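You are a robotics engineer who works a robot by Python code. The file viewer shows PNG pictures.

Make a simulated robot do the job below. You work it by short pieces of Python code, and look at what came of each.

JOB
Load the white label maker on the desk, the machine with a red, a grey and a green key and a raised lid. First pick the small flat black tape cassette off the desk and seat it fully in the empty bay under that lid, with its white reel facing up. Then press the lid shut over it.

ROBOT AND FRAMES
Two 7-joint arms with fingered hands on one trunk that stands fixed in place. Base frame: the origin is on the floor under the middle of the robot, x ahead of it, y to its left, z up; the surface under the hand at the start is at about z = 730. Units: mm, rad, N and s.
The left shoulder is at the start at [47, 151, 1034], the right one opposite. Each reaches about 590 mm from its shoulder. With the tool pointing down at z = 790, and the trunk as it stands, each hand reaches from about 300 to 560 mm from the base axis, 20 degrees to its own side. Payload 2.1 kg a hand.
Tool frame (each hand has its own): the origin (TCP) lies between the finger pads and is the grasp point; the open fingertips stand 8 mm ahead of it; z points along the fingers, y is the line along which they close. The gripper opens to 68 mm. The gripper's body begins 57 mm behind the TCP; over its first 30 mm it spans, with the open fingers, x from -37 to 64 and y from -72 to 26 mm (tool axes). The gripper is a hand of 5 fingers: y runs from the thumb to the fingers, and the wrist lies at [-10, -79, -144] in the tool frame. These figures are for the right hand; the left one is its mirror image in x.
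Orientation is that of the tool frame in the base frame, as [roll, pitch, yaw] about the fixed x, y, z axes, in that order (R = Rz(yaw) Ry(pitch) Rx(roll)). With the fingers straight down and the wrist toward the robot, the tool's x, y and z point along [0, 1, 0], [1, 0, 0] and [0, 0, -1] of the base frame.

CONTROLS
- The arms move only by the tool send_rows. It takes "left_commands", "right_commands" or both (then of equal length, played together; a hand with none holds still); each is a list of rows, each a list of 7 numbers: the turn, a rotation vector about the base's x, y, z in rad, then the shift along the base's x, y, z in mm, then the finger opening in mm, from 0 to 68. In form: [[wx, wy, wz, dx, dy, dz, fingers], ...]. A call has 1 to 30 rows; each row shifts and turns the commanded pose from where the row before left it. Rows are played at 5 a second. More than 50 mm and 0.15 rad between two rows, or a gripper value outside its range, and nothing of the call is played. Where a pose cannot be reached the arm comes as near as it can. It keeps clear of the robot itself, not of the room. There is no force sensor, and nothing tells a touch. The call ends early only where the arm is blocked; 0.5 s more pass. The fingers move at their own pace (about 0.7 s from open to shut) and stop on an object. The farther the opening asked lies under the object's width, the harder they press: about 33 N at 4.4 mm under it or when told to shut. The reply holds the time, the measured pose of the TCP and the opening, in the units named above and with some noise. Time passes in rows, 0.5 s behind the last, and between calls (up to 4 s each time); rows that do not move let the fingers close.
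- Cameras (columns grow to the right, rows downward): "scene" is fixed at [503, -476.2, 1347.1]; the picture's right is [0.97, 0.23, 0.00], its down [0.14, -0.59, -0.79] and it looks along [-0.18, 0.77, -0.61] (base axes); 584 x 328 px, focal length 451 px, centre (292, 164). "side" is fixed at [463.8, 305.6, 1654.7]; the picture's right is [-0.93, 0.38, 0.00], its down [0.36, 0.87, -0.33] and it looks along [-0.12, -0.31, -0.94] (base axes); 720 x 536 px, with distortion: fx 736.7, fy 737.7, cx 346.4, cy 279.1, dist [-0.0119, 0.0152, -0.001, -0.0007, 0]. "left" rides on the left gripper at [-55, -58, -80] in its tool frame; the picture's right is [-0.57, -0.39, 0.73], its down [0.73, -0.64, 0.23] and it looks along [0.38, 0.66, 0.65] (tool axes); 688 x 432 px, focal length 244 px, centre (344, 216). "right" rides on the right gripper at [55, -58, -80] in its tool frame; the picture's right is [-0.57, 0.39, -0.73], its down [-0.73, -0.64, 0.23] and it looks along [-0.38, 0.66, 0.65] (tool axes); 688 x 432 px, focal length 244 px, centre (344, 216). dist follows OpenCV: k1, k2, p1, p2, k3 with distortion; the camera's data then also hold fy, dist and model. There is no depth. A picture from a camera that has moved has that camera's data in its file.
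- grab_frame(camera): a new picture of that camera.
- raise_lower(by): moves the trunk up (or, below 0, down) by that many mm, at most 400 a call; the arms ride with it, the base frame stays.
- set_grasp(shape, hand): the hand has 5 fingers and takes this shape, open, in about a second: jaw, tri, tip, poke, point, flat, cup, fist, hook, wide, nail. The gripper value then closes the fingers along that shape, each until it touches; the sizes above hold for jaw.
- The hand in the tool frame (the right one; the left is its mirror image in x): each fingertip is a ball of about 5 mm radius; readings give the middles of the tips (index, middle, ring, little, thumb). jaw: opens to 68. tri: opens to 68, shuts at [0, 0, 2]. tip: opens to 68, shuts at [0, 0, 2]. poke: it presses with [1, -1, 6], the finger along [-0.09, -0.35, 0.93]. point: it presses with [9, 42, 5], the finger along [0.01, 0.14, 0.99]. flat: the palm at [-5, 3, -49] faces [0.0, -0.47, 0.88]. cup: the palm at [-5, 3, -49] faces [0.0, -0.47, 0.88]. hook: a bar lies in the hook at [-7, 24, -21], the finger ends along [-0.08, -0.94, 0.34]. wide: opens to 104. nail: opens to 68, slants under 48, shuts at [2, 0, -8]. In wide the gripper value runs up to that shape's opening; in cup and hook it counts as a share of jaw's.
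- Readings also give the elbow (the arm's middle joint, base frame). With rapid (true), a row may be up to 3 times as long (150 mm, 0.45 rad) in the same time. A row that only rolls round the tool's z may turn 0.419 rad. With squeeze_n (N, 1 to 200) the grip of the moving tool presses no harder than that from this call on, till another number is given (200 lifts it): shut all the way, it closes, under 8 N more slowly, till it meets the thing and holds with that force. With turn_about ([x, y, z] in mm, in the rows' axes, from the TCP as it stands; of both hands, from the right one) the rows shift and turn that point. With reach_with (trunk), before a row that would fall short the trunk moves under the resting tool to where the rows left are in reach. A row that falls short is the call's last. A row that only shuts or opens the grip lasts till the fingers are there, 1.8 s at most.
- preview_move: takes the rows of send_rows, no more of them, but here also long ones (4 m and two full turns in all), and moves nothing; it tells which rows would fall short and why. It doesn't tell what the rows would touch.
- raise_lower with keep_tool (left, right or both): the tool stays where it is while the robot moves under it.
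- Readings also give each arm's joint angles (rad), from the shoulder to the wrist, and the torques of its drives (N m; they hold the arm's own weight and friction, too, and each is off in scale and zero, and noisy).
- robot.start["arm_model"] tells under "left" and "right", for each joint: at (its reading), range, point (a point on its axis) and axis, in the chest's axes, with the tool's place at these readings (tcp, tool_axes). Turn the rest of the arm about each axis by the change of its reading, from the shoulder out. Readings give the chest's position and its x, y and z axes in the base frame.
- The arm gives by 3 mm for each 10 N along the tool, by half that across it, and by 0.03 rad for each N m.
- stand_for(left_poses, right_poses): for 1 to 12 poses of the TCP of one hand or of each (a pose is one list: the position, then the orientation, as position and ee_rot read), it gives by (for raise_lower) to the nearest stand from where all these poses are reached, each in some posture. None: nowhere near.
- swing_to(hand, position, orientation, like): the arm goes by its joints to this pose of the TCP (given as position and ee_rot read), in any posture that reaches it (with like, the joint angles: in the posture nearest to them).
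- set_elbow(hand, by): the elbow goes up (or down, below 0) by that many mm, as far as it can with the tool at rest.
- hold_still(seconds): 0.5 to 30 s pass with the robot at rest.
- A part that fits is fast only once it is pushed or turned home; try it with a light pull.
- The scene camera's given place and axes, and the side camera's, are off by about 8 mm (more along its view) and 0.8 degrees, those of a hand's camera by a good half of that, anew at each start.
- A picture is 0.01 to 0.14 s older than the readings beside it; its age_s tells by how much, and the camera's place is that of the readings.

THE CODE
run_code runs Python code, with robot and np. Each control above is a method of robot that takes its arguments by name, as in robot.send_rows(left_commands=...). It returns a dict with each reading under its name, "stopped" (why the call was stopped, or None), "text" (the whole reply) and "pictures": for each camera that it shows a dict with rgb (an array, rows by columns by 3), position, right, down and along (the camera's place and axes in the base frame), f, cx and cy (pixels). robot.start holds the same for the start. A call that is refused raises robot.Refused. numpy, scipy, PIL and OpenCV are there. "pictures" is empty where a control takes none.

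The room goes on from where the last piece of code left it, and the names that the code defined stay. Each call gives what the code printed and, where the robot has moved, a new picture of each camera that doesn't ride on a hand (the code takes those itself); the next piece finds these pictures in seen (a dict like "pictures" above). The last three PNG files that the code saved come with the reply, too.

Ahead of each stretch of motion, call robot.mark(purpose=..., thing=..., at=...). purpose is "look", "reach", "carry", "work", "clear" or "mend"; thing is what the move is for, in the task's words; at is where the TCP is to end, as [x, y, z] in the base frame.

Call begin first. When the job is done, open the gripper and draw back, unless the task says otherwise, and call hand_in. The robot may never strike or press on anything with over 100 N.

Request:
begin()

```text
The code runs in /workdir/runs/start0.
clock: 0.0
left_position: [294.6, 294.0, 1027.4]
left_ee_rot: [-3.141, 0.0, 1.569]
left_opening: 67.5
left_shape: jaw
left_fingertips: [[-3.9, 38.0, 2.3], [7.4, 39.2, 2.5], [18.6, 38.5, -0.5], [27.8, 36.9, -12.7], [0.3, -38.7, 1.2]]
left_joint angles: [0.387, 1.543, 0.459, 2.047, 1.581, -1.649, 0.464]
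left_joint torques: [2.47, 4.24, 1.93, -0.46, -0.01, 0.18, 0.01]
left_elbow: [67.9, 367.1, 1043.9]
right_position: [414.9, -1.2, 1014.8]
right_ee_rot: [-3.138, 0.002, 1.57]
right_opening: 67.7
right_shape: jaw
right_fingertips: [[3.5, 37.4, 1.8], [-6.6, 38.8, 3.3], [-18.0, 38.9, -0.6], [-28.3, 36.5, -12.5], [-0.1, -39.5, 1.7]]
right_joint angles: [1.676, 0.162, -0.941, 1.51, 0.833, -1.923, 0.993]
right_joint torques: [5.31, -0.03, 1.66, 0.63, -0.04, 0.11, 0.0]
right_elbow: [265.5, -167.5, 1044.6]
trunk travel left (down, up): [-275.0, 629.0]
chest position: [32.9, 2.5, 1035.8]
chest axes: [[0.9921, -0.0004, -0.1253], [0.0002, 1.0, -0.0018], [0.1253, 0.0018, 0.9921]]
at 0 s; pictures: scene, side
```

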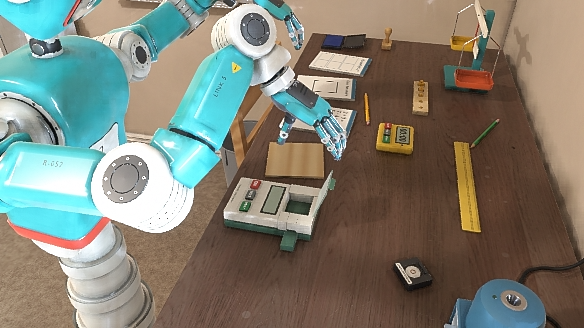

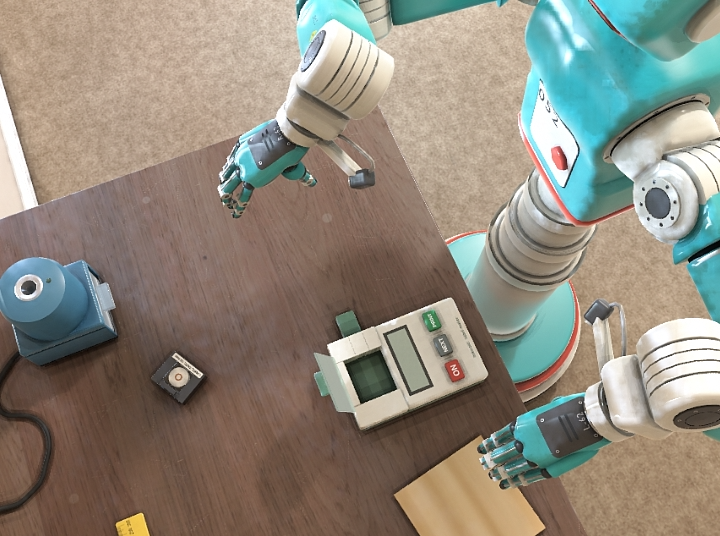

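```python
import numpy as np, cv2
from PIL import Image
print(robot.start.keys())
print(robot.start['text'] if 'text' in robot.start else '')
P=robot.start['pictures']
for k,v in P.items(): print(k,{a:b for a,b in v.items() if a!='rgb'})
def crop(p,x0,y0,x1,y1,s,name):
    im=p['rgb'][y0:y1,x0:x1]
    im=cv2.resize(im,None,fx=s,fy=s,interpolation=cv2.INTER_CUBIC)
    Image.fromarray(im).save(name)
crop(P['side'],300,280,500,450,6,'a.png')
crop(P['scene'],210,150,450,310,5,'b.png')
crop(P['side'],135,335,225,420,10,'c.png')
print(robot.start['arm_model'])
```

```text
dict_keys(['stopped', 'text', 'clock', 'left_position', 'left_ee_rot', 'left_opening', 'left_shape', 'left_fingertips', 'left_joint angles', 'left_joint torques', 'left_elbow', 'right_position', 'right_ee_rot', 'right_opening', 'right_shape', 'right_fingertips', 'right_joint angles', 'right_joint torques', 'right_elbow', 'trunk travel left (down, up)', 'chest position', 'chest axes', 'pictures', 'arm_model'])
clock: 0.0
left_position: [294.6, 294.0, 1027.4]
left_ee_rot: [-3.141, 0.0, 1.569]
left_opening: 67.5
left_shape: jaw
left_fingertips: [[-3.9, 38.0, 2.3], [7.4, 39.2, 2.5], [18.6, 38.5, -0.5], [27.8, 36.9, -12.7], [0.3, -38.7, 1.2]]
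left_joint angles: [0.387, 1.543, 0.459, 2.047, 1.581, -1.649, 0.464]
left_joint torques: [2.47, 4.24, 1.93, -0.46, -0.01, 0.18, 0.01]
left_elbow: [67.9, 367.1, 1043.9]
right_position: [414.9, -1.2, 1014.8]
right_ee_rot: [-3.138, 0.002, 1.57]
right_opening: 67.7
right_shape: jaw
right_fingertips: [[3.5, 37.4, 1.8], [-6.6, 38.8, 3.3], [-18.0, 38.9, -0.6], [-28.3, 36.5, -12.5], [-0.1, -39.5, 1.7]]
right_joint angles: [1.676, 0.162, -0.941, 1.51, 0.833, -1.923, 0.993]
right_joint torques: [5.31, -0.03, 1.66, 0.63, -0.04, 0.11, 0.0]
right_elbow: [265.5, -167.5, 1044.6]
trunk travel left (down, up): [-275.0, 629.0]
chest position: [32.9, 2.5, 1035.8]
chest axes: [[0.9921, -0.0004, -0.1253], [0.0002, 1.0, -0.0018], [0.1253, 0.0018, 0.9921]]
scene {'position': array([ 503. , -476.2, 1347.1]), 'right': array([0.9729, 0.2312, 0.    ]), 'down': array([ 0.1407, -0.5921, -0.7935]), 'along': array([-0.1835,  0.772 , -0.6085]), 'f': 450.6, 'cx': 292.0, 'cy': 164.0, 'age_s': 0.119}
right {'position': array([ 357.2,   55.5, 1097.3]), 'right': array([ 0.3893, -0.5649,  0.7276]), 'down': array([-0.6399, -0.734 , -0.2275]), 'along': array([ 0.6626, -0.3771, -0.6472]), 'f': 244.4, 'cx': 344.0, 'cy': 216.0, 'age_s': 0.098}
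left {'position': array([ 236.3,  240.1, 1106.4]), 'right': array([-0.3875, -0.566 , -0.7276]), 'down': array([-0.6411,  0.7326, -0.2284]), 'along': array([ 0.6624,  0.378 , -0.6468]), 'f': 244.4, 'cx': 344.0, 'cy': 216.0, 'age_s': 0.092}
side {'position': array([ 463.8,  305.6, 1654.7]), 'right': array([-0.9261,  0.3773,  0.    ]), 'down': array([ 0.3561,  0.8742, -0.3302]), 'along': array([-0.1246, -0.3058, -0.9439]), 'f': 736.7, 'cx': 346.4, 'cy': 279.1, 'fy': 737.7, 'dist': array([-0.0119,  0.0152, -0.001 , -0.0007,  0.    ]), 'model': 'radial', 'age_s': 0.115}
{'left': {'at': [0.38764, 1.54357, 0.45815, 2.0464, 1.58179, -1.64951, 0.46426], 'range': [[-1.15192, 2.96706], [-0.40143, 2.56563], [-2.56563, 2.56563], [0.03491, 2.51327], [-2.86234, 2.86234], [-2.00713, 2.00713], [-3.00197, 3.00197]], 'point': [[15.5, 89.8, 0.0], [15.5, 149.0, 0.1], [16.2, 214.5, -1.4], [34.5, 367.6, 14.1], [79.9, 361.3, 66.0], [159.7, 299.9, 159.1], [198.2, 300.0, 119.8]], 'axis': [[0.0002, -1.0, -0.0018], [0.9242, -0.0005, 0.382], [-0.0102, -0.9997, 0.0234], [0.7513, -0.0231, -0.6596], [-0.582, 0.4481, -0.6786], [-0.3195, -0.8934, -0.3159], [-0.6997, -0.0024, 0.7145]], 'slides': [False, False, False, False, False, False, False], 'tcp': [256.8, 290.4, 26.6], 'tool_axes': [[-0.0004, 1.0, 0.003], [0.9917, 0.0, 0.1288], [0.1288, 0.003, -0.9917]]}, 'right': {'at': [1.67604, 0.16162, -0.94003, 1.50919, 0.83305, -1.92318, 0.99239], 'range': [[-1.15192, 2.96706], [-0.40143, 2.56563], [-2.56563, 2.56563], [0.03491, 2.51327], [-2.86234, 2.86234], [-2.00713, 2.00713], [-3.00197, 3.00197]], 'point': [[15.6, -93.6, -0.3], [15.6, -152.7, -0.4], [79.9, -163.3, 6.6], [231.5, -167.7, 38.4], [264.3, -122.4, 79.3], [281.3, -14.8, 162.6], [319.8, -14.7, 123.3]], 'axis': [[0.0002, -1.0, -0.0018], [0.1094, 0.0018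, -0.994], [0.9811, -0.1608, 0.1077], [-0.1825, -0.5835, 0.7913], [0.1247, 0.7846, 0.6073], [0.5989, -0.5475, 0.5844], [0.6994, 0.0021, -0.7148]], 'slides': [False, False, False, False, False, False, False], 'tcp': [378.4, -4.5, 30.1], 'tool_axes': [[-0.0008, 1.0, 0.0022], [0.9917, 0.0005, 0.1284], [0.1284, 0.0023, -0.9917]]}}
at 0 s; pictures: a.png, b.png, c.png
```

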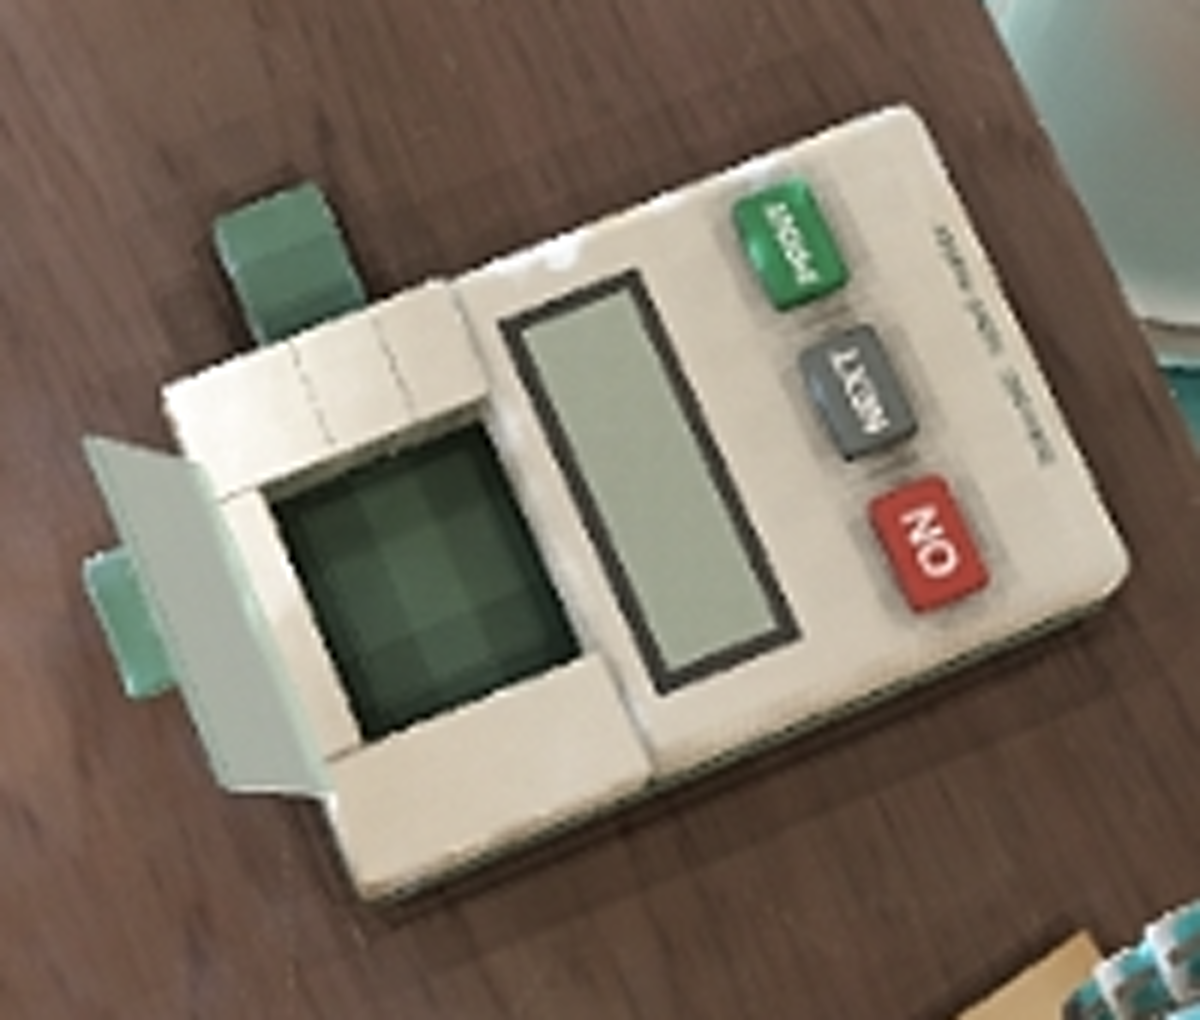

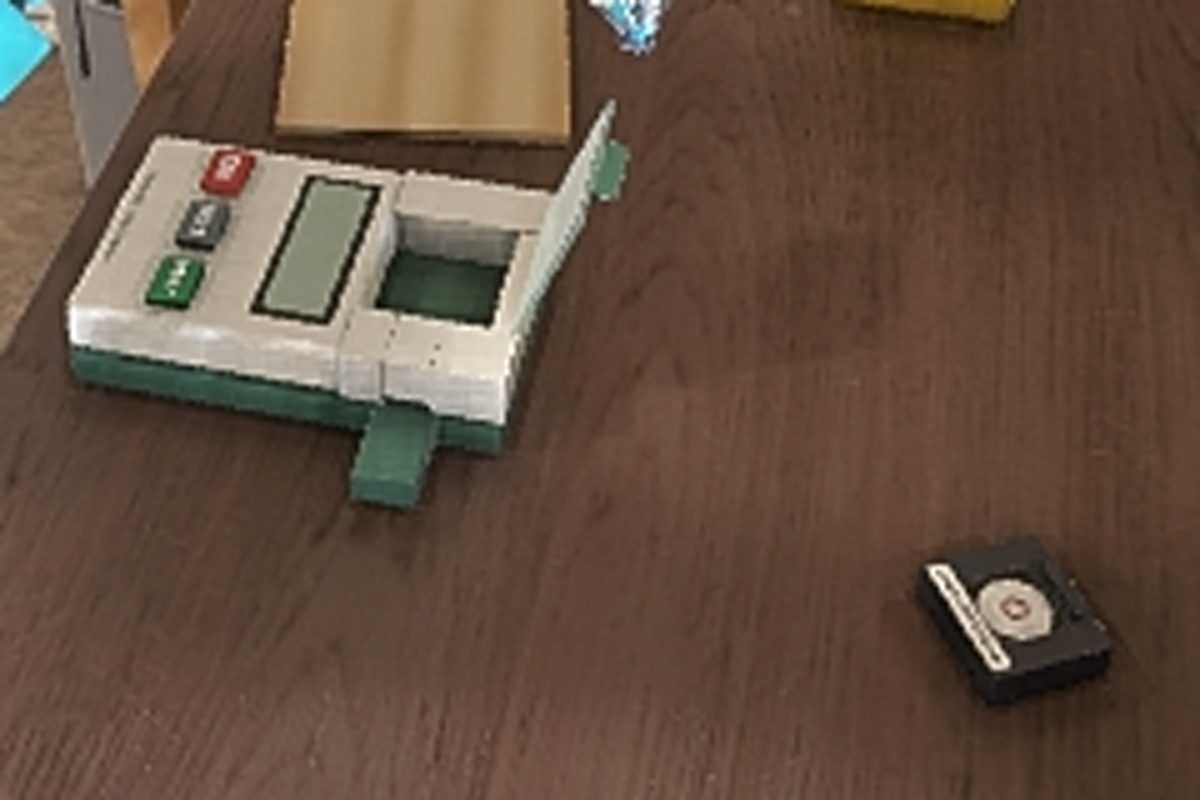

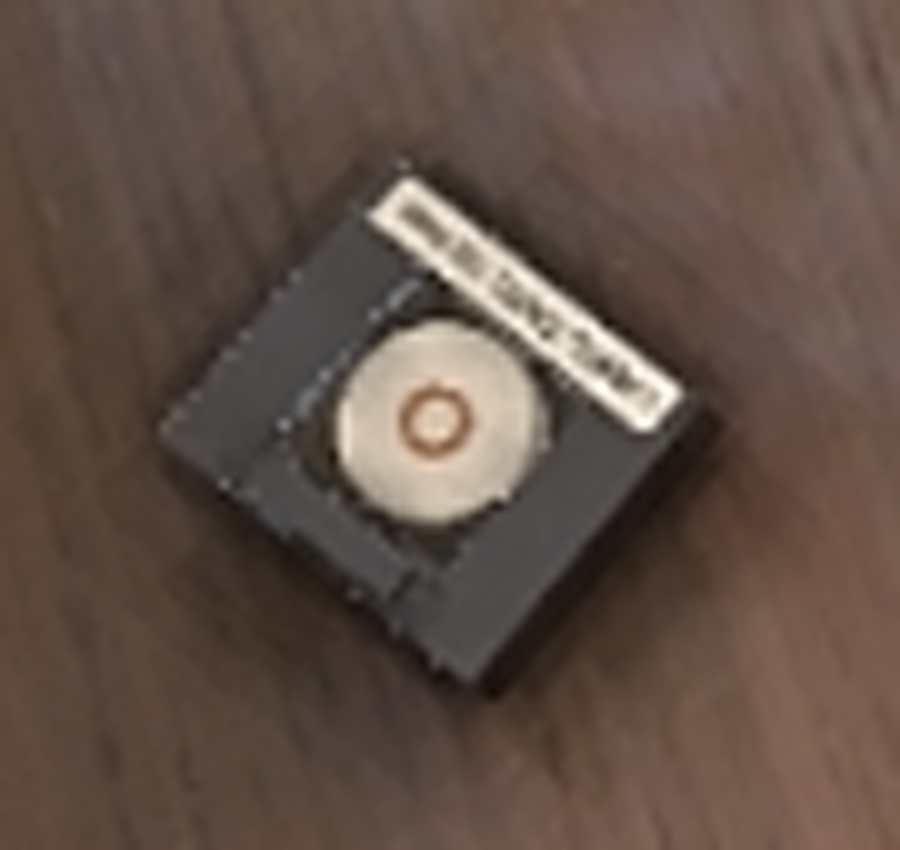

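```python
Image.fromarray(cv2.resize(P['right']['rgb'],None,fx=2,fy=2,interpolation=cv2.INTER_CUBIC)).save('a.png')
Image.fromarray(cv2.resize(P['left']['rgb'],None,fx=2,fy=2,interpolation=cv2.INTER_CUBIC)).save('b.png')
# average several frames
def avg(cam,n=8):
    fr=[robot.grab_frame(camera=cam)['pictures'][cam] for _ in range(n)]
    p=dict(fr[-1]); p['rgb']=np.mean([f['rgb'].astype(float) for f in fr],0).round().astype(np.uint8)
    return p
r=robot.grab_frame(camera='side'); print(r['text'])
```

```text
taken
at 0 s; pictures: a.png, b.png
```

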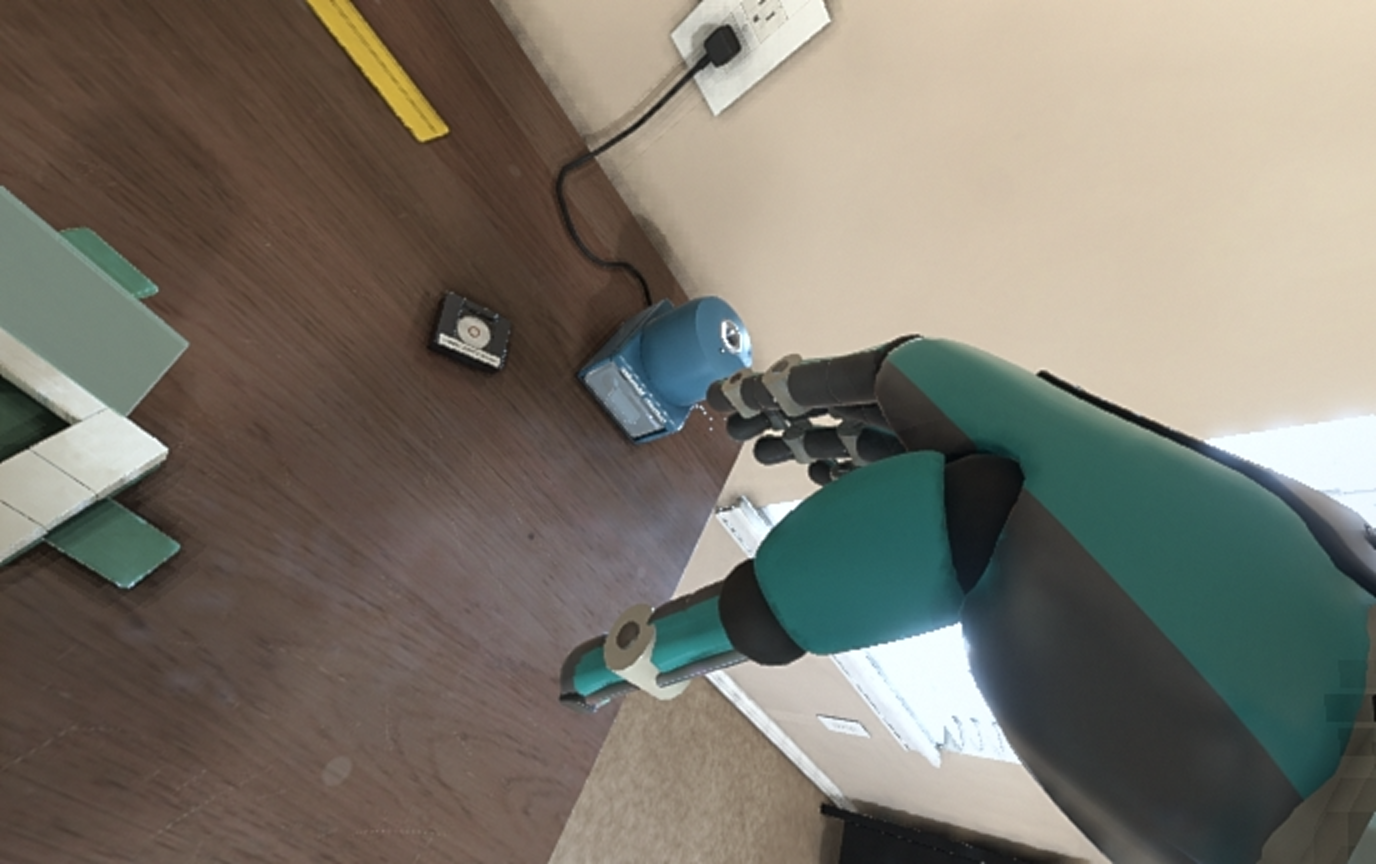

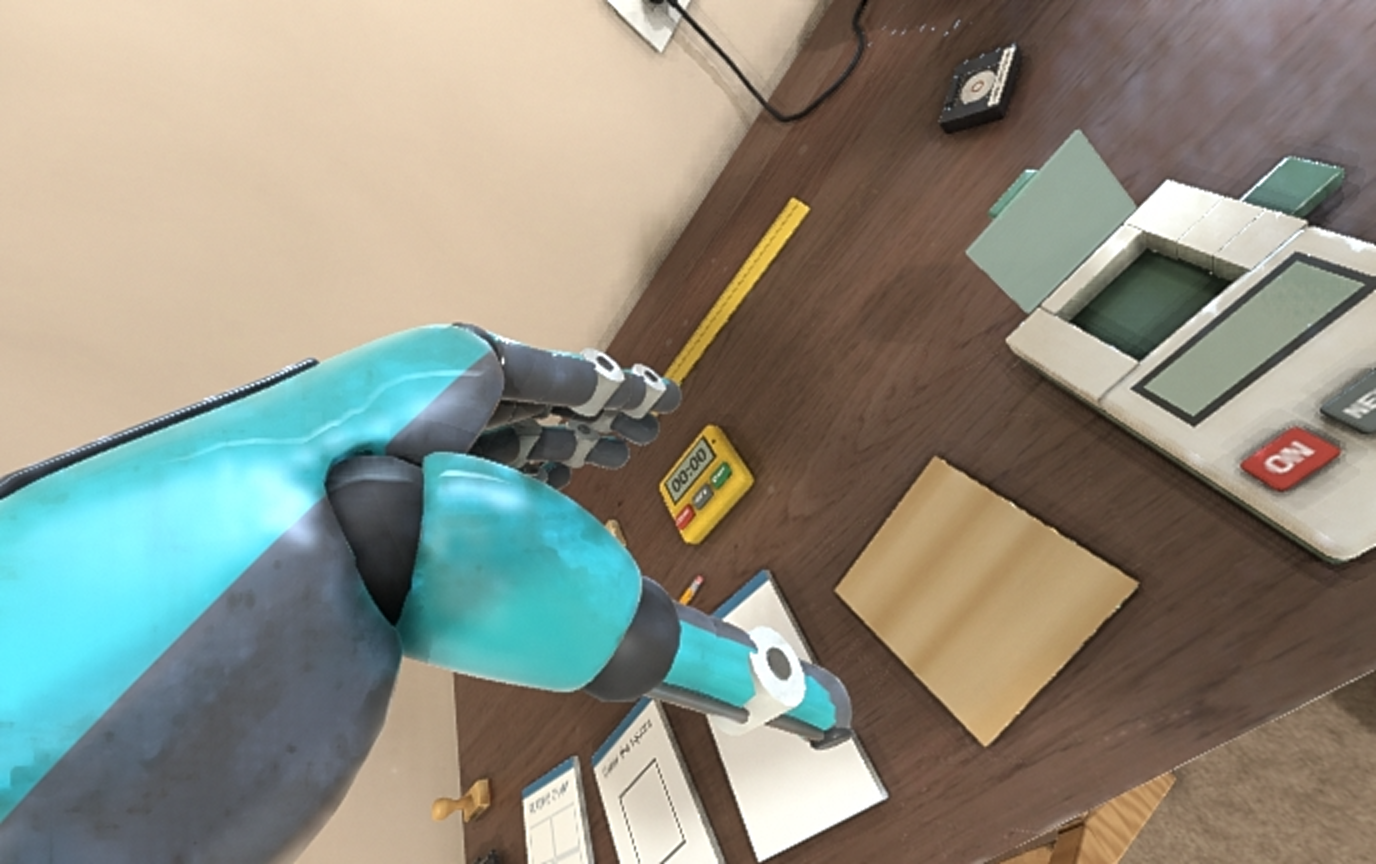

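```python
A0={c:avg(c,8) for c in ['scene','side','left','right']}
for c in A0: print(c,A0[c]['position'],A0[c]['along'])
def gcrop(p,x0,y0,x1,y1,s,name=None,step=10,gamma=1.0,pts=None,lines=None):
    im=p['rgb'][y0:y1,x0:x1]
    im=cv2.resize(im,None,fx=s,fy=s,interpolation=cv2.INTER_CUBIC)
    if gamma!=1: im=(255*(im/255.)**gamma).astype(np.uint8)
    im=np.ascontiguousarray(im)
    f=lambda u,v:(int(round(((u-x0+0.5)*s-0.5)*16)),int(round(((v-y0+0.5)*s-0.5)*16)))
    if step:
        for x in range((x0//step+1)*step,x1,step):
            X=int((x-x0+0.5)*s); cv2.line(im,(X,0),(X,8),(255,255,0),1); cv2.putText(im,str(x),(X-12,20),0,0.4,(255,255,0),1)
        for y in range((y0//step+1)*step,y1,step):
            Y=int((y-y0+0.5)*s); cv2.line(im,(0,Y),(8,Y),(255,255,0),1); cv2.putText(im,str(y),(10,Y+4),0,0.4,(255,255,0),1)
    if pts is not None:
        for u,v in pts: cv2.circle(im,f(u,v),40,(255,0,0),1,cv2.LINE_AA,4)
    if lines is not None:
        for a,b in lines: cv2.line(im,f(*a),f(*b),(255,0,255),1,cv2.LINE_AA,4)
    if name: Image.fromarray(im).save(name)
    return im
gcrop(A0['side'],300,290,500,440,7,'a.png')
gcrop(A0['left'],470,50,688,290,5,'b.png')
gcrop(A0['scene'],215,160,345,260,10,'c.png')
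```

```text
scene [ 503.  -476.2 1347.1] [-0.1835  0.772  -0.6085]
side [ 463.8  305.6 1654.7] [-0.1246 -0.3058 -0.9439]
left [ 236.3  240.1 1106.4] [ 0.6624  0.378  -0.6468]
right [ 357.2   55.5 1097.3] [ 0.6626 -0.3771 -0.6472]
at 0 s; pictures: a.png, b.png, c.png
```

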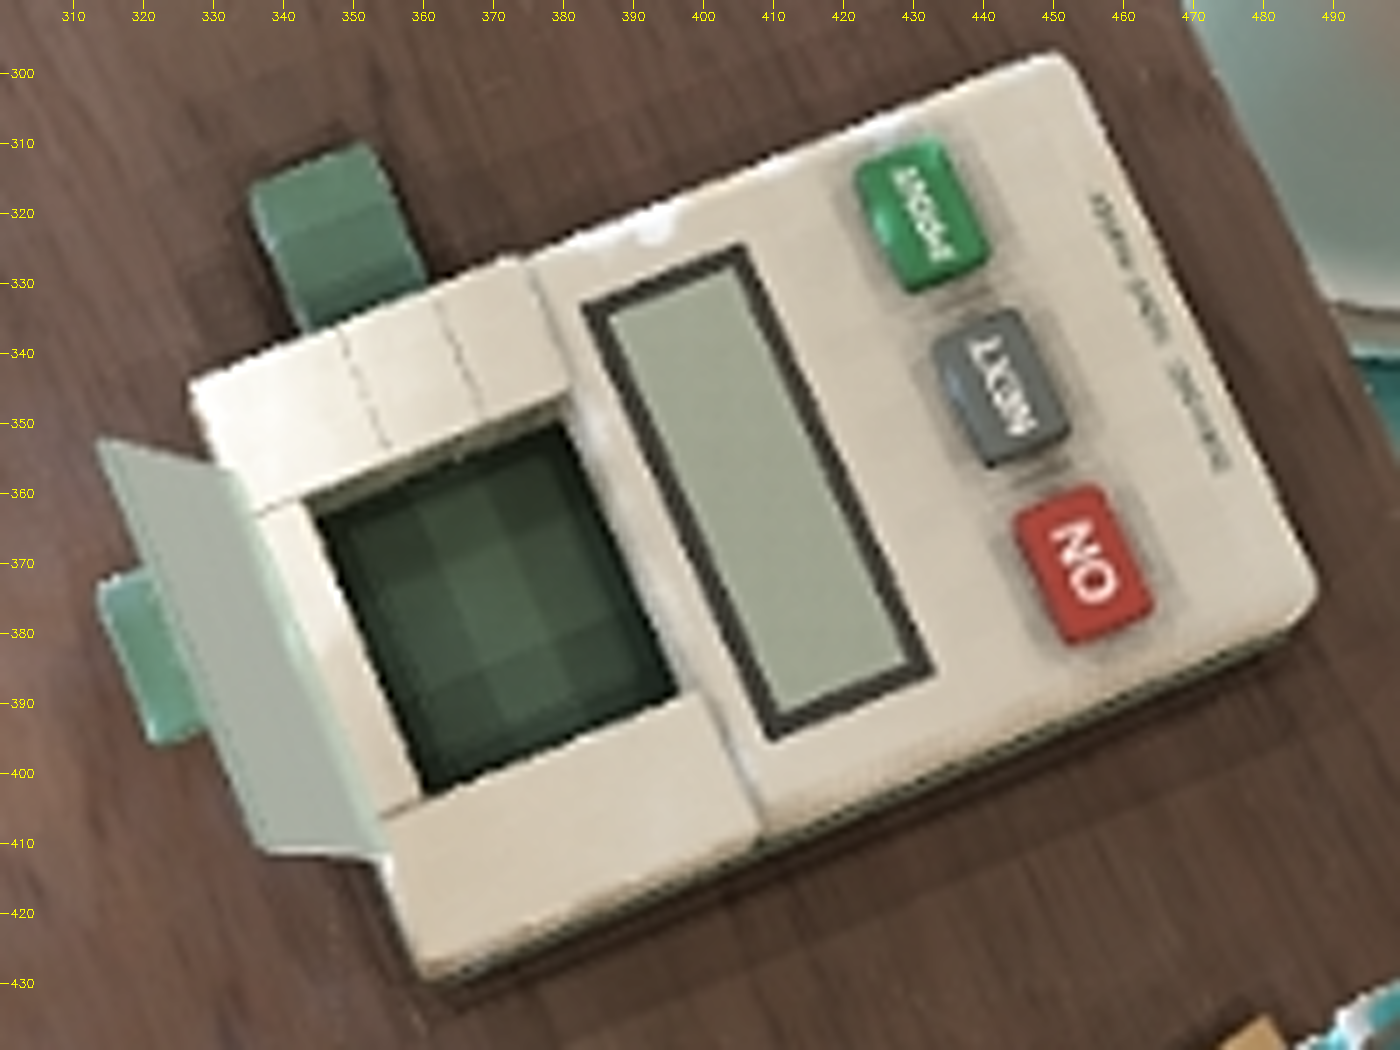

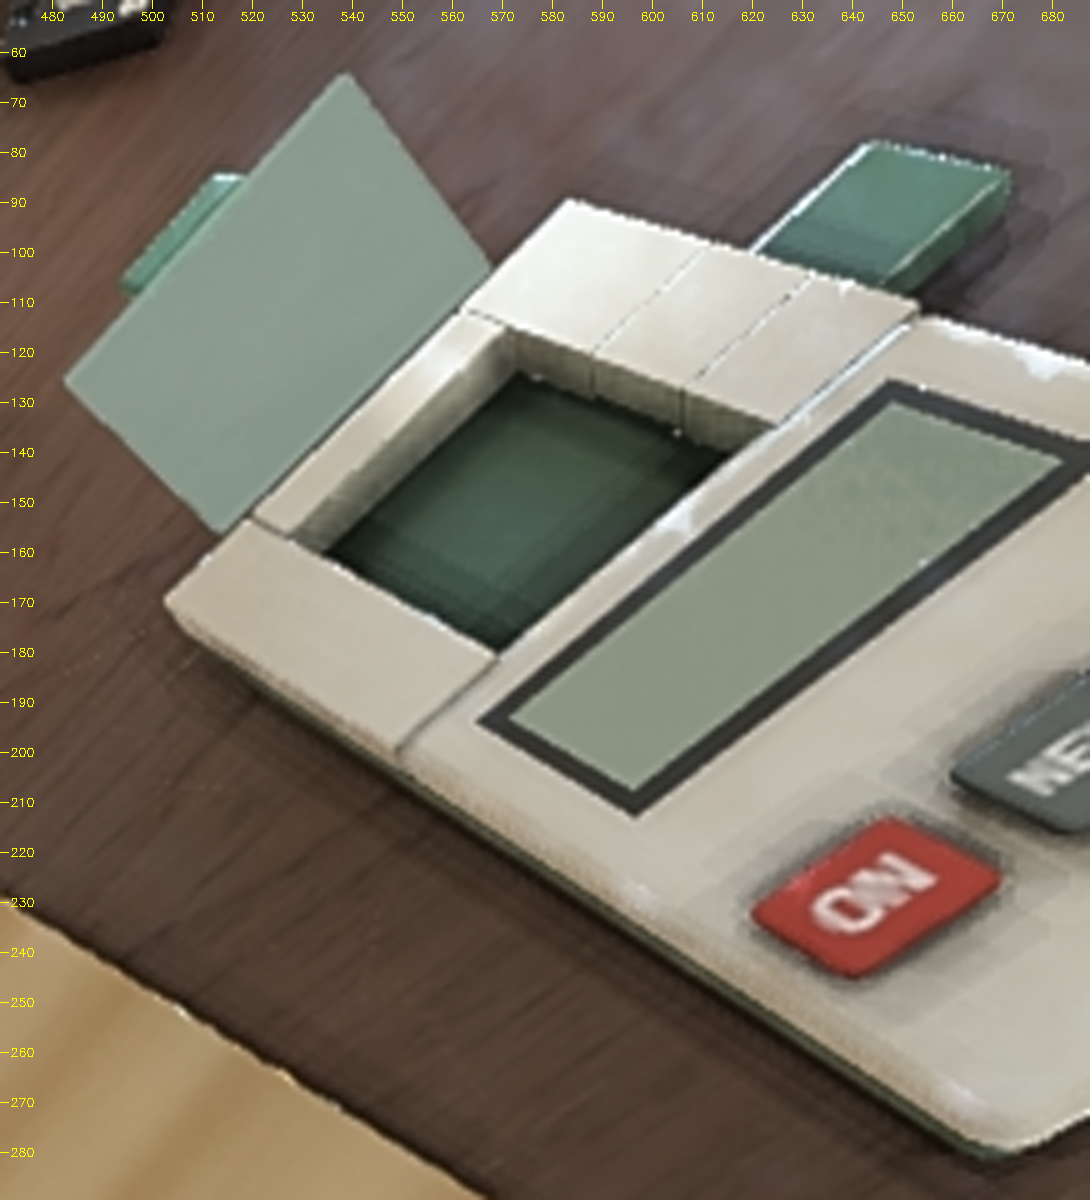

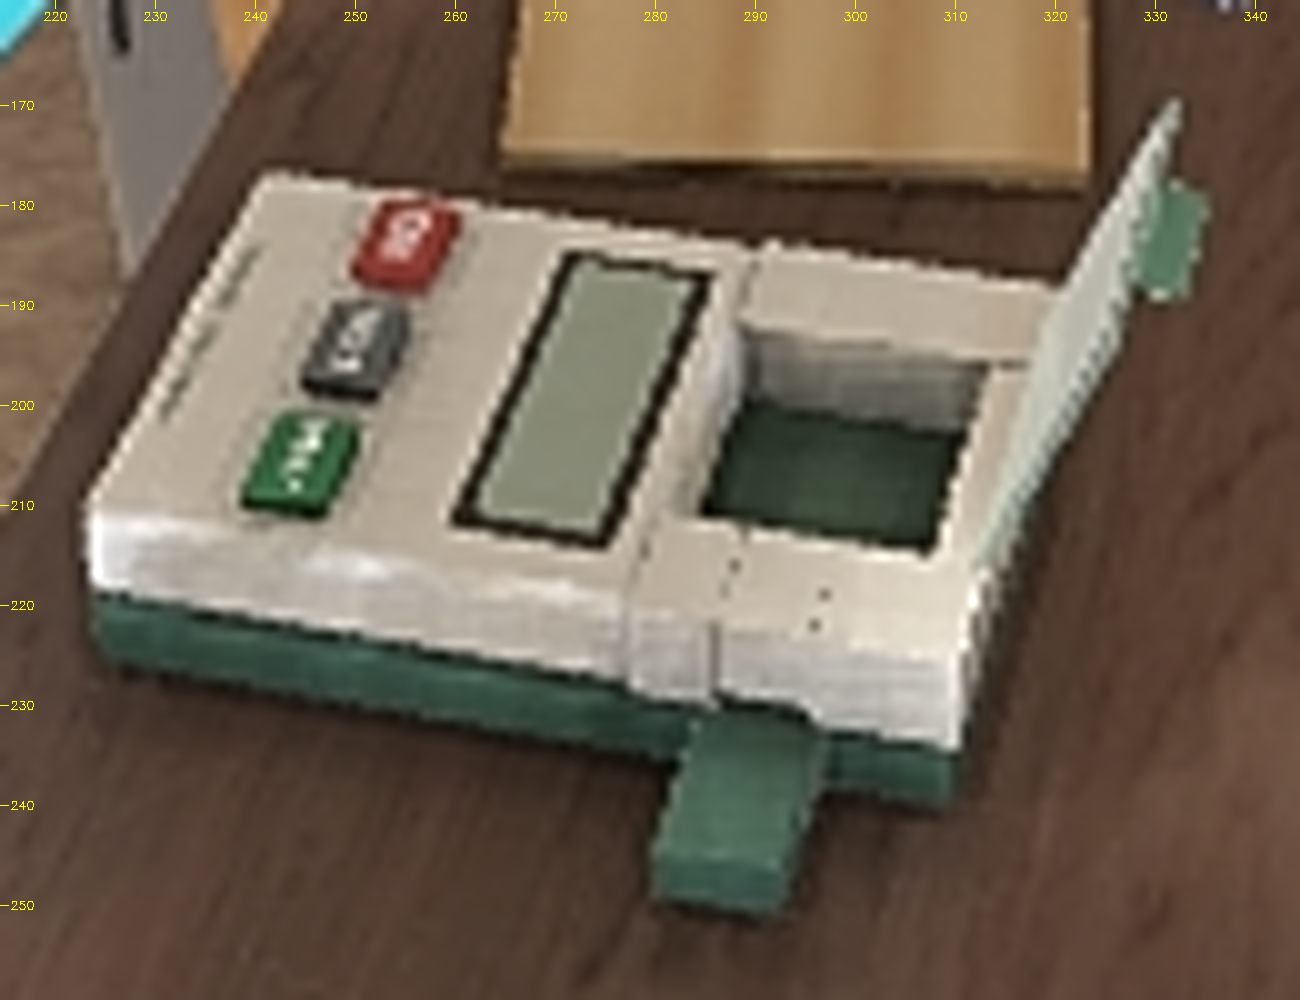

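```python
gcrop(A0['right'],0,80,110,300,6,'a.png')
ims=[gcrop(A0['side'],145,345,215,415,10,gamma=0.6),gcrop(A0['scene'],385,245,455,315,10,gamma=0.6)]
ims2=[gcrop(A0['right'],200,130,270,200,10,gamma=0.6),gcrop(A0['left'],455,10,525,80,10,gamma=0.6)]
Image.fromarray(np.hstack(ims)).save('b.png');Image.fromarray(np.hstack(ims2)).save('c.png')
```

```text
at 0 s; pictures: a.png, b.png, c.png
```

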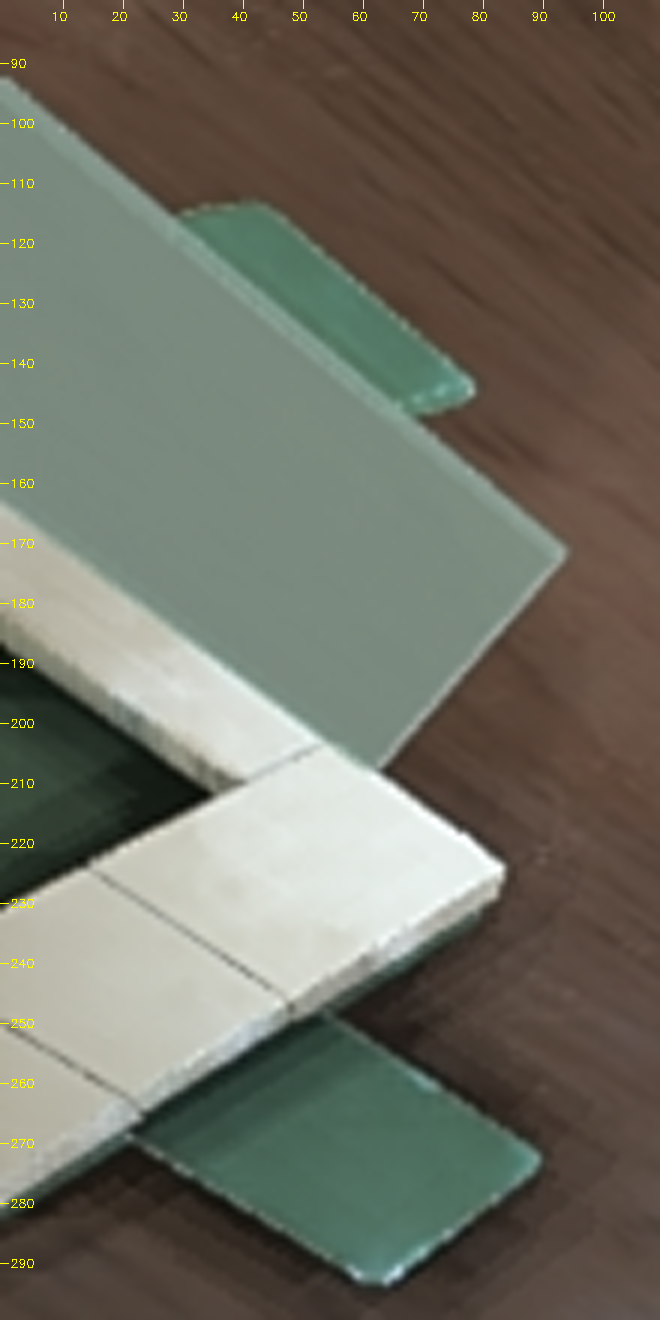

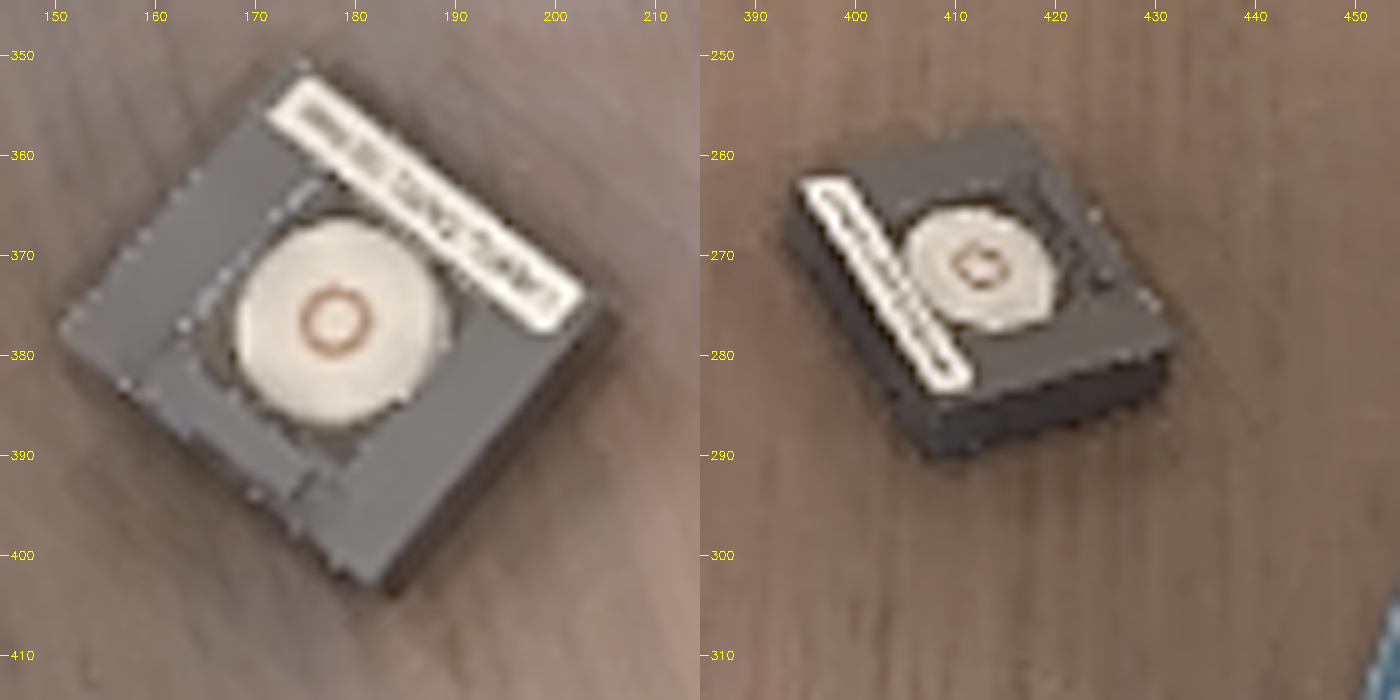

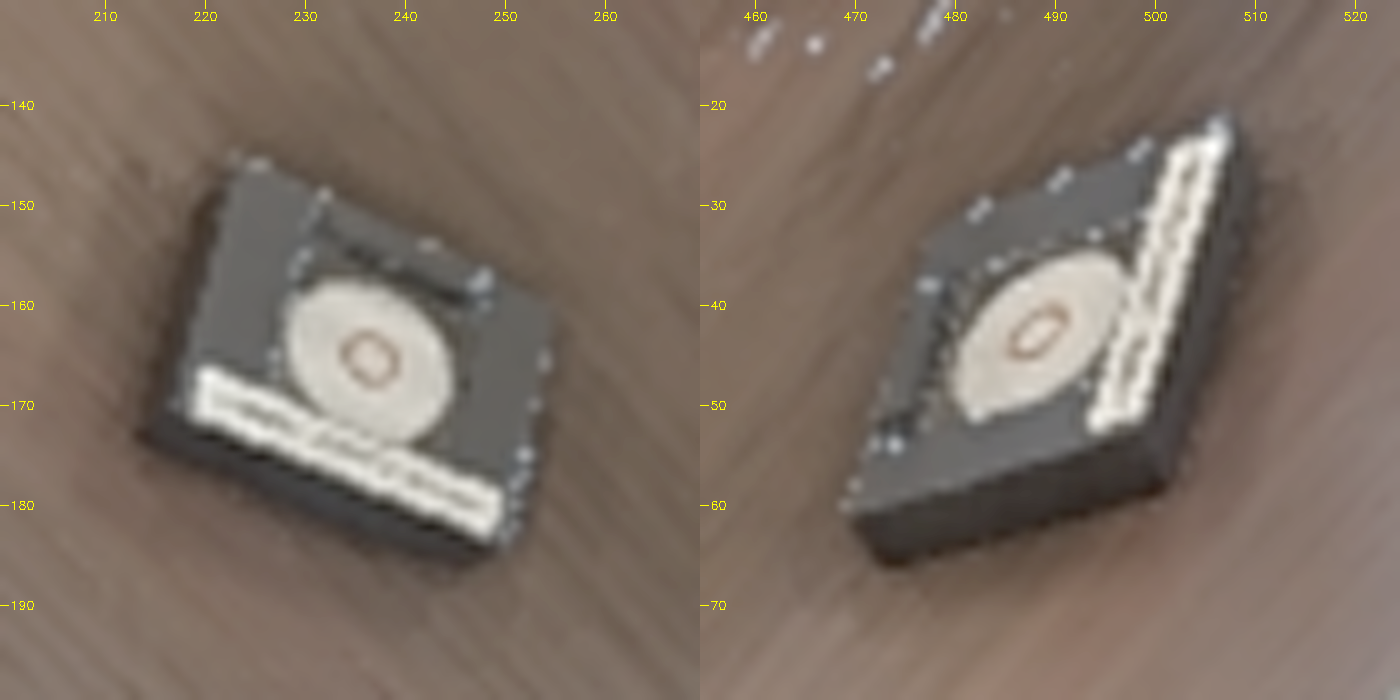

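```python
from scipy.optimize import least_squares
from scipy.spatial.transform import Rotation as Rot
np.set_printoptions(precision=2,suppress=True,linewidth=160)
def camR(p): return np.array([p['right'],p['down'],p['along']]).T
def proj(p,X,d=None):
    R=camR(p); t=np.array(p['position'],float)
    if d is not None:
        t=t+R@d[:3]; R=R@Rot.from_rotvec(d[3:6]).as_matrix()
    q=(np.atleast_2d(X)-t)@R
    x=q[:,0]/q[:,2]; y=q[:,1]/q[:,2]
    if 'dist' in p:
        k1,k2,p1,p2,k3=p['dist']; r2=x*x+y*y; k=1+k1*r2+k2*r2*r2+k3*r2**3
        x,y=x*k+2*p1*x*y+p2*(r2+2*x*x), y*k+p1*(r2+2*y*y)+2*p2*x*y
    return np.c_[p['f']*x+p['cx'],p.get('fy',p['f'])*y+p['cy']]
def ray(p,uv,d=None):
    R=camR(p); t=np.array(p['position'],float)
    if d is not None:
        t=t+R@d[:3]; R=R@Rot.from_rotvec(d[3:6]).as_matrix()
    x=(uv[0]-p['cx'])/p['f']; y=(uv[1]-p['cy'])/p.get('fy',p['f'])
    if 'dist' in p:
        x,y=cv2.undistortPoints(np.array([[[x,y]]]),np.eye(3),np.array(p['dist'])).ravel()
    return t,R@np.array([x,y,1.])
def onz(p,uv,z,d=None):
    t,v=ray(p,uv,d); return t+v*(z-t[2])/v[2]
views={c:(c,A0[c]) for c in A0}
obs=[]
def add(view,x0,y0,s,dct,sig=0.5):
    for k,(X,Y) in dct.items(): obs.append((view,k,np.array([x0+X/s,y0+Y/s]),sig))
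add('side',300,290,7,dict(lcd_fr=(581,303),lcd_nr=(745,241),lcd_nl=(936,671),lcd_fl=(771,742),bay_fr=(302,501),bay_fl=(422,797),bay_nl=(697,686),bay_nr=(570,387),m_fr=(188,386),lid_r=(98,437),lid_l=(258,850),on=(1084,562)))
add('left',470,50,5,dict(lcd_fr=(889,378),lcd_fl=(476,720),lcd_nl=(636,818),bay_fr=(507,327),bay_fl=(290,540),bay_nl=(497,657),bay_nr=(779,428),m_fr=(568,198),lid_r=(345,72),lid_l=(64,380),on=(875,893)))
add('scene',215,160,10,dict(lcd_fr=(607,549),lcd_nr=(449,524),lcd_nl=(567,250),lcd_fl=(719,272),bay_fr=(935,556),bay_fl=(988,363),bay_nl=(742,326),m_fr=(955,655),lid_l=(1177,98),on=(406,235)))
add('right',0,80,6,dict(bay_fr=(247,782),m_fr=(505,870),lid_r=(568,551)))
add('side',145,345,10,dict(reel=(336,322),lo2=(308,75),li2=(266,116),lo1=(586,292),li1=(545,335)))
add('scene',385,245,10,dict(reel=(280,267),lo2=(240,397),li2=(275,386),lo1=(98,180),li1=(142,174)))
add('right',200,130,10,dict(reel=(370,360),lo2=(494,543),li2=(505,492),lo1=(190,415),li1=(200,365)))
add('left',455,10,10,dict(reel=(338,333),lo2=(530,128),li2=(475,142),lo1=(440,425),li1=(388,435)))
add('left',0,0,2,dict(env_fr=(940,457),env_nr=(1139,582),env_nl=(986,747),env_fl=(835,590),rul_n=(793,197),rul_f=(810,208)),0.8)
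add('side',0,0,1,dict(env_fr=(394,495),env_nr=(479.5,434),rul_n=(143,513),rul_f=(116,523),hole=(29,287)),1.0)
add('scene',0,0,1,dict(env_nr=(265,176),env_fr=(324,178),env_fl=(324,144),env_nl=(270,142),rul_n=(462,230),rul_f=(481,232),hole=(513,299)),1.0)
add('right',0,0,2,dict(rul_n=(420,143),rul_f=(450,131),hole=(732,335)),1.0)
def tri(ol,D=None):
    A=np.zeros((3,3));b=np.zeros(3)
    for v,k,uv,s in ol:
        t,dv=ray(views[v][1],uv,None if D is None else D[views[v][0]]); dv/=np.linalg.norm(dv); M=np.eye(3)-np.outer(dv,dv); A+=M;b+=M@t
    return np.linalg.solve(A,b)
def bundle(extra=None,verbose=True):
    cams=['scene','side','left','right']
    names=sorted({o[1] for o in obs if sum(q[1]==o[1] for q in obs)>1})
    X0=np.array([tri([o for o in obs if o[1]==n]) for n in names])
    def unpack(x): return {c:x[6*i:6*i+6] for i,c in enumerate(cams)},{n:x[24+3*i:27+3*i] for i,n in enumerate(names)}
    def res(x):
        D,X=unpack(x); r=[]
        for v,k,uv,s in obs:
            if k in X: r+=list((proj(views[v][1],X[k],D[views[v][0]])[0]-uv)/s)
        for c in cams:
            f=1 if c in('scene','side') else 0.55
            r+=list(D[c][:3]/(np.array([4.5,4.5,7])*f))+list(D[c][3:]/(0.009*f))
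        if extra: r+=list(extra(D,X))
        return np.array(r)
    s=least_squares(res,np.r_[np.zeros(24),X0.ravel()],loss='soft_l1',x_scale='jac')
    D,X=unpack(s.x)
    if verbose:
        print('cost',s.cost)
        for c in cams: print(c,D[c][:3],np.degrees(D[c][3:]))
        for n in names: print(n,X[n],[ (v,np.round(proj(views[v][1],X[k],D[views[v][0]])[0]-uv,1).tolist()) for v,k,uv,_ in obs if k==n])
    return D,X
D,X=bundle()
```

```text
cost 48.10400596824907
scene [ 0.9  -1.79 -3.08] [ 0.67  0.03 -0.03]
side [1.02 0.58 1.51] [-0.28 -0.05 -0.06]
left [-2.13 -0.74  3.78] [-0.15 -0.08 -0.27]
right [-0.86  4.96 -0.36] [-0.39  0.03  0.07]
bay_fl [392.84 177.89 775.03] [('side', [0.5, 0.2]), ('left', [0.0, -0.3]), ('scene', [0.2, 0.2])]
bay_fr [393.2  121.91 775.77] [('side', [-0.3, -0.3]), ('left', [-0.3, 0.1]), ('scene', [-0.2, 0.0]), ('right', [-0.1, 0.1])]
bay_nl [342.73 178.35 774.95] [('side', [-0.1, 0.7]), ('left', [0.2, -0.2]), ('scene', [-0.2, -0.1])]
bay_nr [341.76 120.71 773.2 ] [('side', [0.0, 0.0]), ('left', [0.0, -0.0])]
env_fl [372.25 416.67 737.26] [('left', [0.1, 0.0]), ('scene', [0.2, -0.1])]
env_fr [394.35 287.4  735.6 ] [('left', [-0.3, 0.2]), ('side', [-0.1, -0.4]), ('scene', [-0.2, 0.2])]
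env_nl [243.59 391.27 739.19] [('left', [0.0, 0.0]), ('scene', [0.0, -0.0])]
env_nr [269.11 262.67 738.5 ] [('left', [0.4, -0.4]), ('side', [0.4, 1.0]), ('scene', [0.5, -0.2])]
hole [694.67 -67.89 871.99] [('side', [-0.1, 0.2]), ('scene', [-0.1, -0.1]), ('right', [0.2, 0.3])]
lcd_fl [335.12 191.25 777.05] [('side', [-0.4, -0.1]), ('left', [0.0, 0.2]), ('scene', [-0.1, -0.2])]
lcd_fr [334.79 108.57 777.21] [('side', [-0.1, 0.2]), ('left', [0.1, -0.0]), ('scene', [0.2, -0.1])]
lcd_nl [303.74 191.24 776.4 ] [('side', [-0.0, 0.3]), ('left', [0.1, -0.1]), ('scene', [-0.1, -0.1])]
lcd_nr [303.56 108.76 776.53] [('side', [-0.1, 0.1]), ('scene', [-0.2, -0.1])]
li1 [563.93  70.68 750.2 ] [('side', [0.2, 0.6]), ('scene', [-0.1, -0.0]), ('right', [0.3, 0.3]), ('left', [-0.1, -0.2])]
li2 [587.57  30.38 750.63] [('side', [-0.1, -0.1]), ('scene', [0.2, -0.3]), ('right', [0.0, 0.4]), ('left', [-0.0, 0.3])]
lid_l [425.26 184.98 840.66] [('side', [0.2, -0.2]), ('left', [-0.1, 0.0]), ('scene', [0.2, 0.1])]
lid_r [424.75 113.97 841.07] [('side', [-0.0, -0.0]), ('left', [-0.3, -0.1]), ('right', [-0.1, 0.3])]
lo1 [557.24  67.04 750.11] [('side', [0.3, 0.2]), ('scene', [0.3, 0.3]), ('right', [-0.2, -0.3]), ('left', [0.1, -0.6])]
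lo2 [581.33  26.67 749.57] [('side', [-0.2, -0.4]), ('scene', [-0.4, 0.1]), ('right', [-0.1, -0.4]), ('left', [-0.0, 0.2])]
m_fr [403.37  95.74 777.46] [('side', [0.2, -0.6]), ('left', [0.3, 0.2]), ('scene', [0.4, 0.1]), ('right', [0.1, -0.8])]
on [272.66 183.26 780.38] [('side', [0.0, -0.5]), ('left', [-0.2, 0.1]), ('scene', [-0.2, 0.1])]
reel [587.89  57.91 747.74] [('side', [-0.1, -0.0]), ('scene', [-0.0, -0.1]), ('right', [0.1, 0.1]), ('left', [0.0, 0.1])]
rul_f [712.04 194.21 735.57] [('left', [-8.0, -4.5]), ('side', [0.3, 0.6]), ('scene', [-0.4, 0.5]), ('right', [-0.5, 1.0])]
rul_n [678.94 194.03 737.13] [('left', [8.4, 5.7]), ('side', [-0.3, -0.5]), ('scene', [0.5, -1.0]), ('right', [0.4, -0.5])]
at 0 s; pictures: none, as the robot has not moved
```

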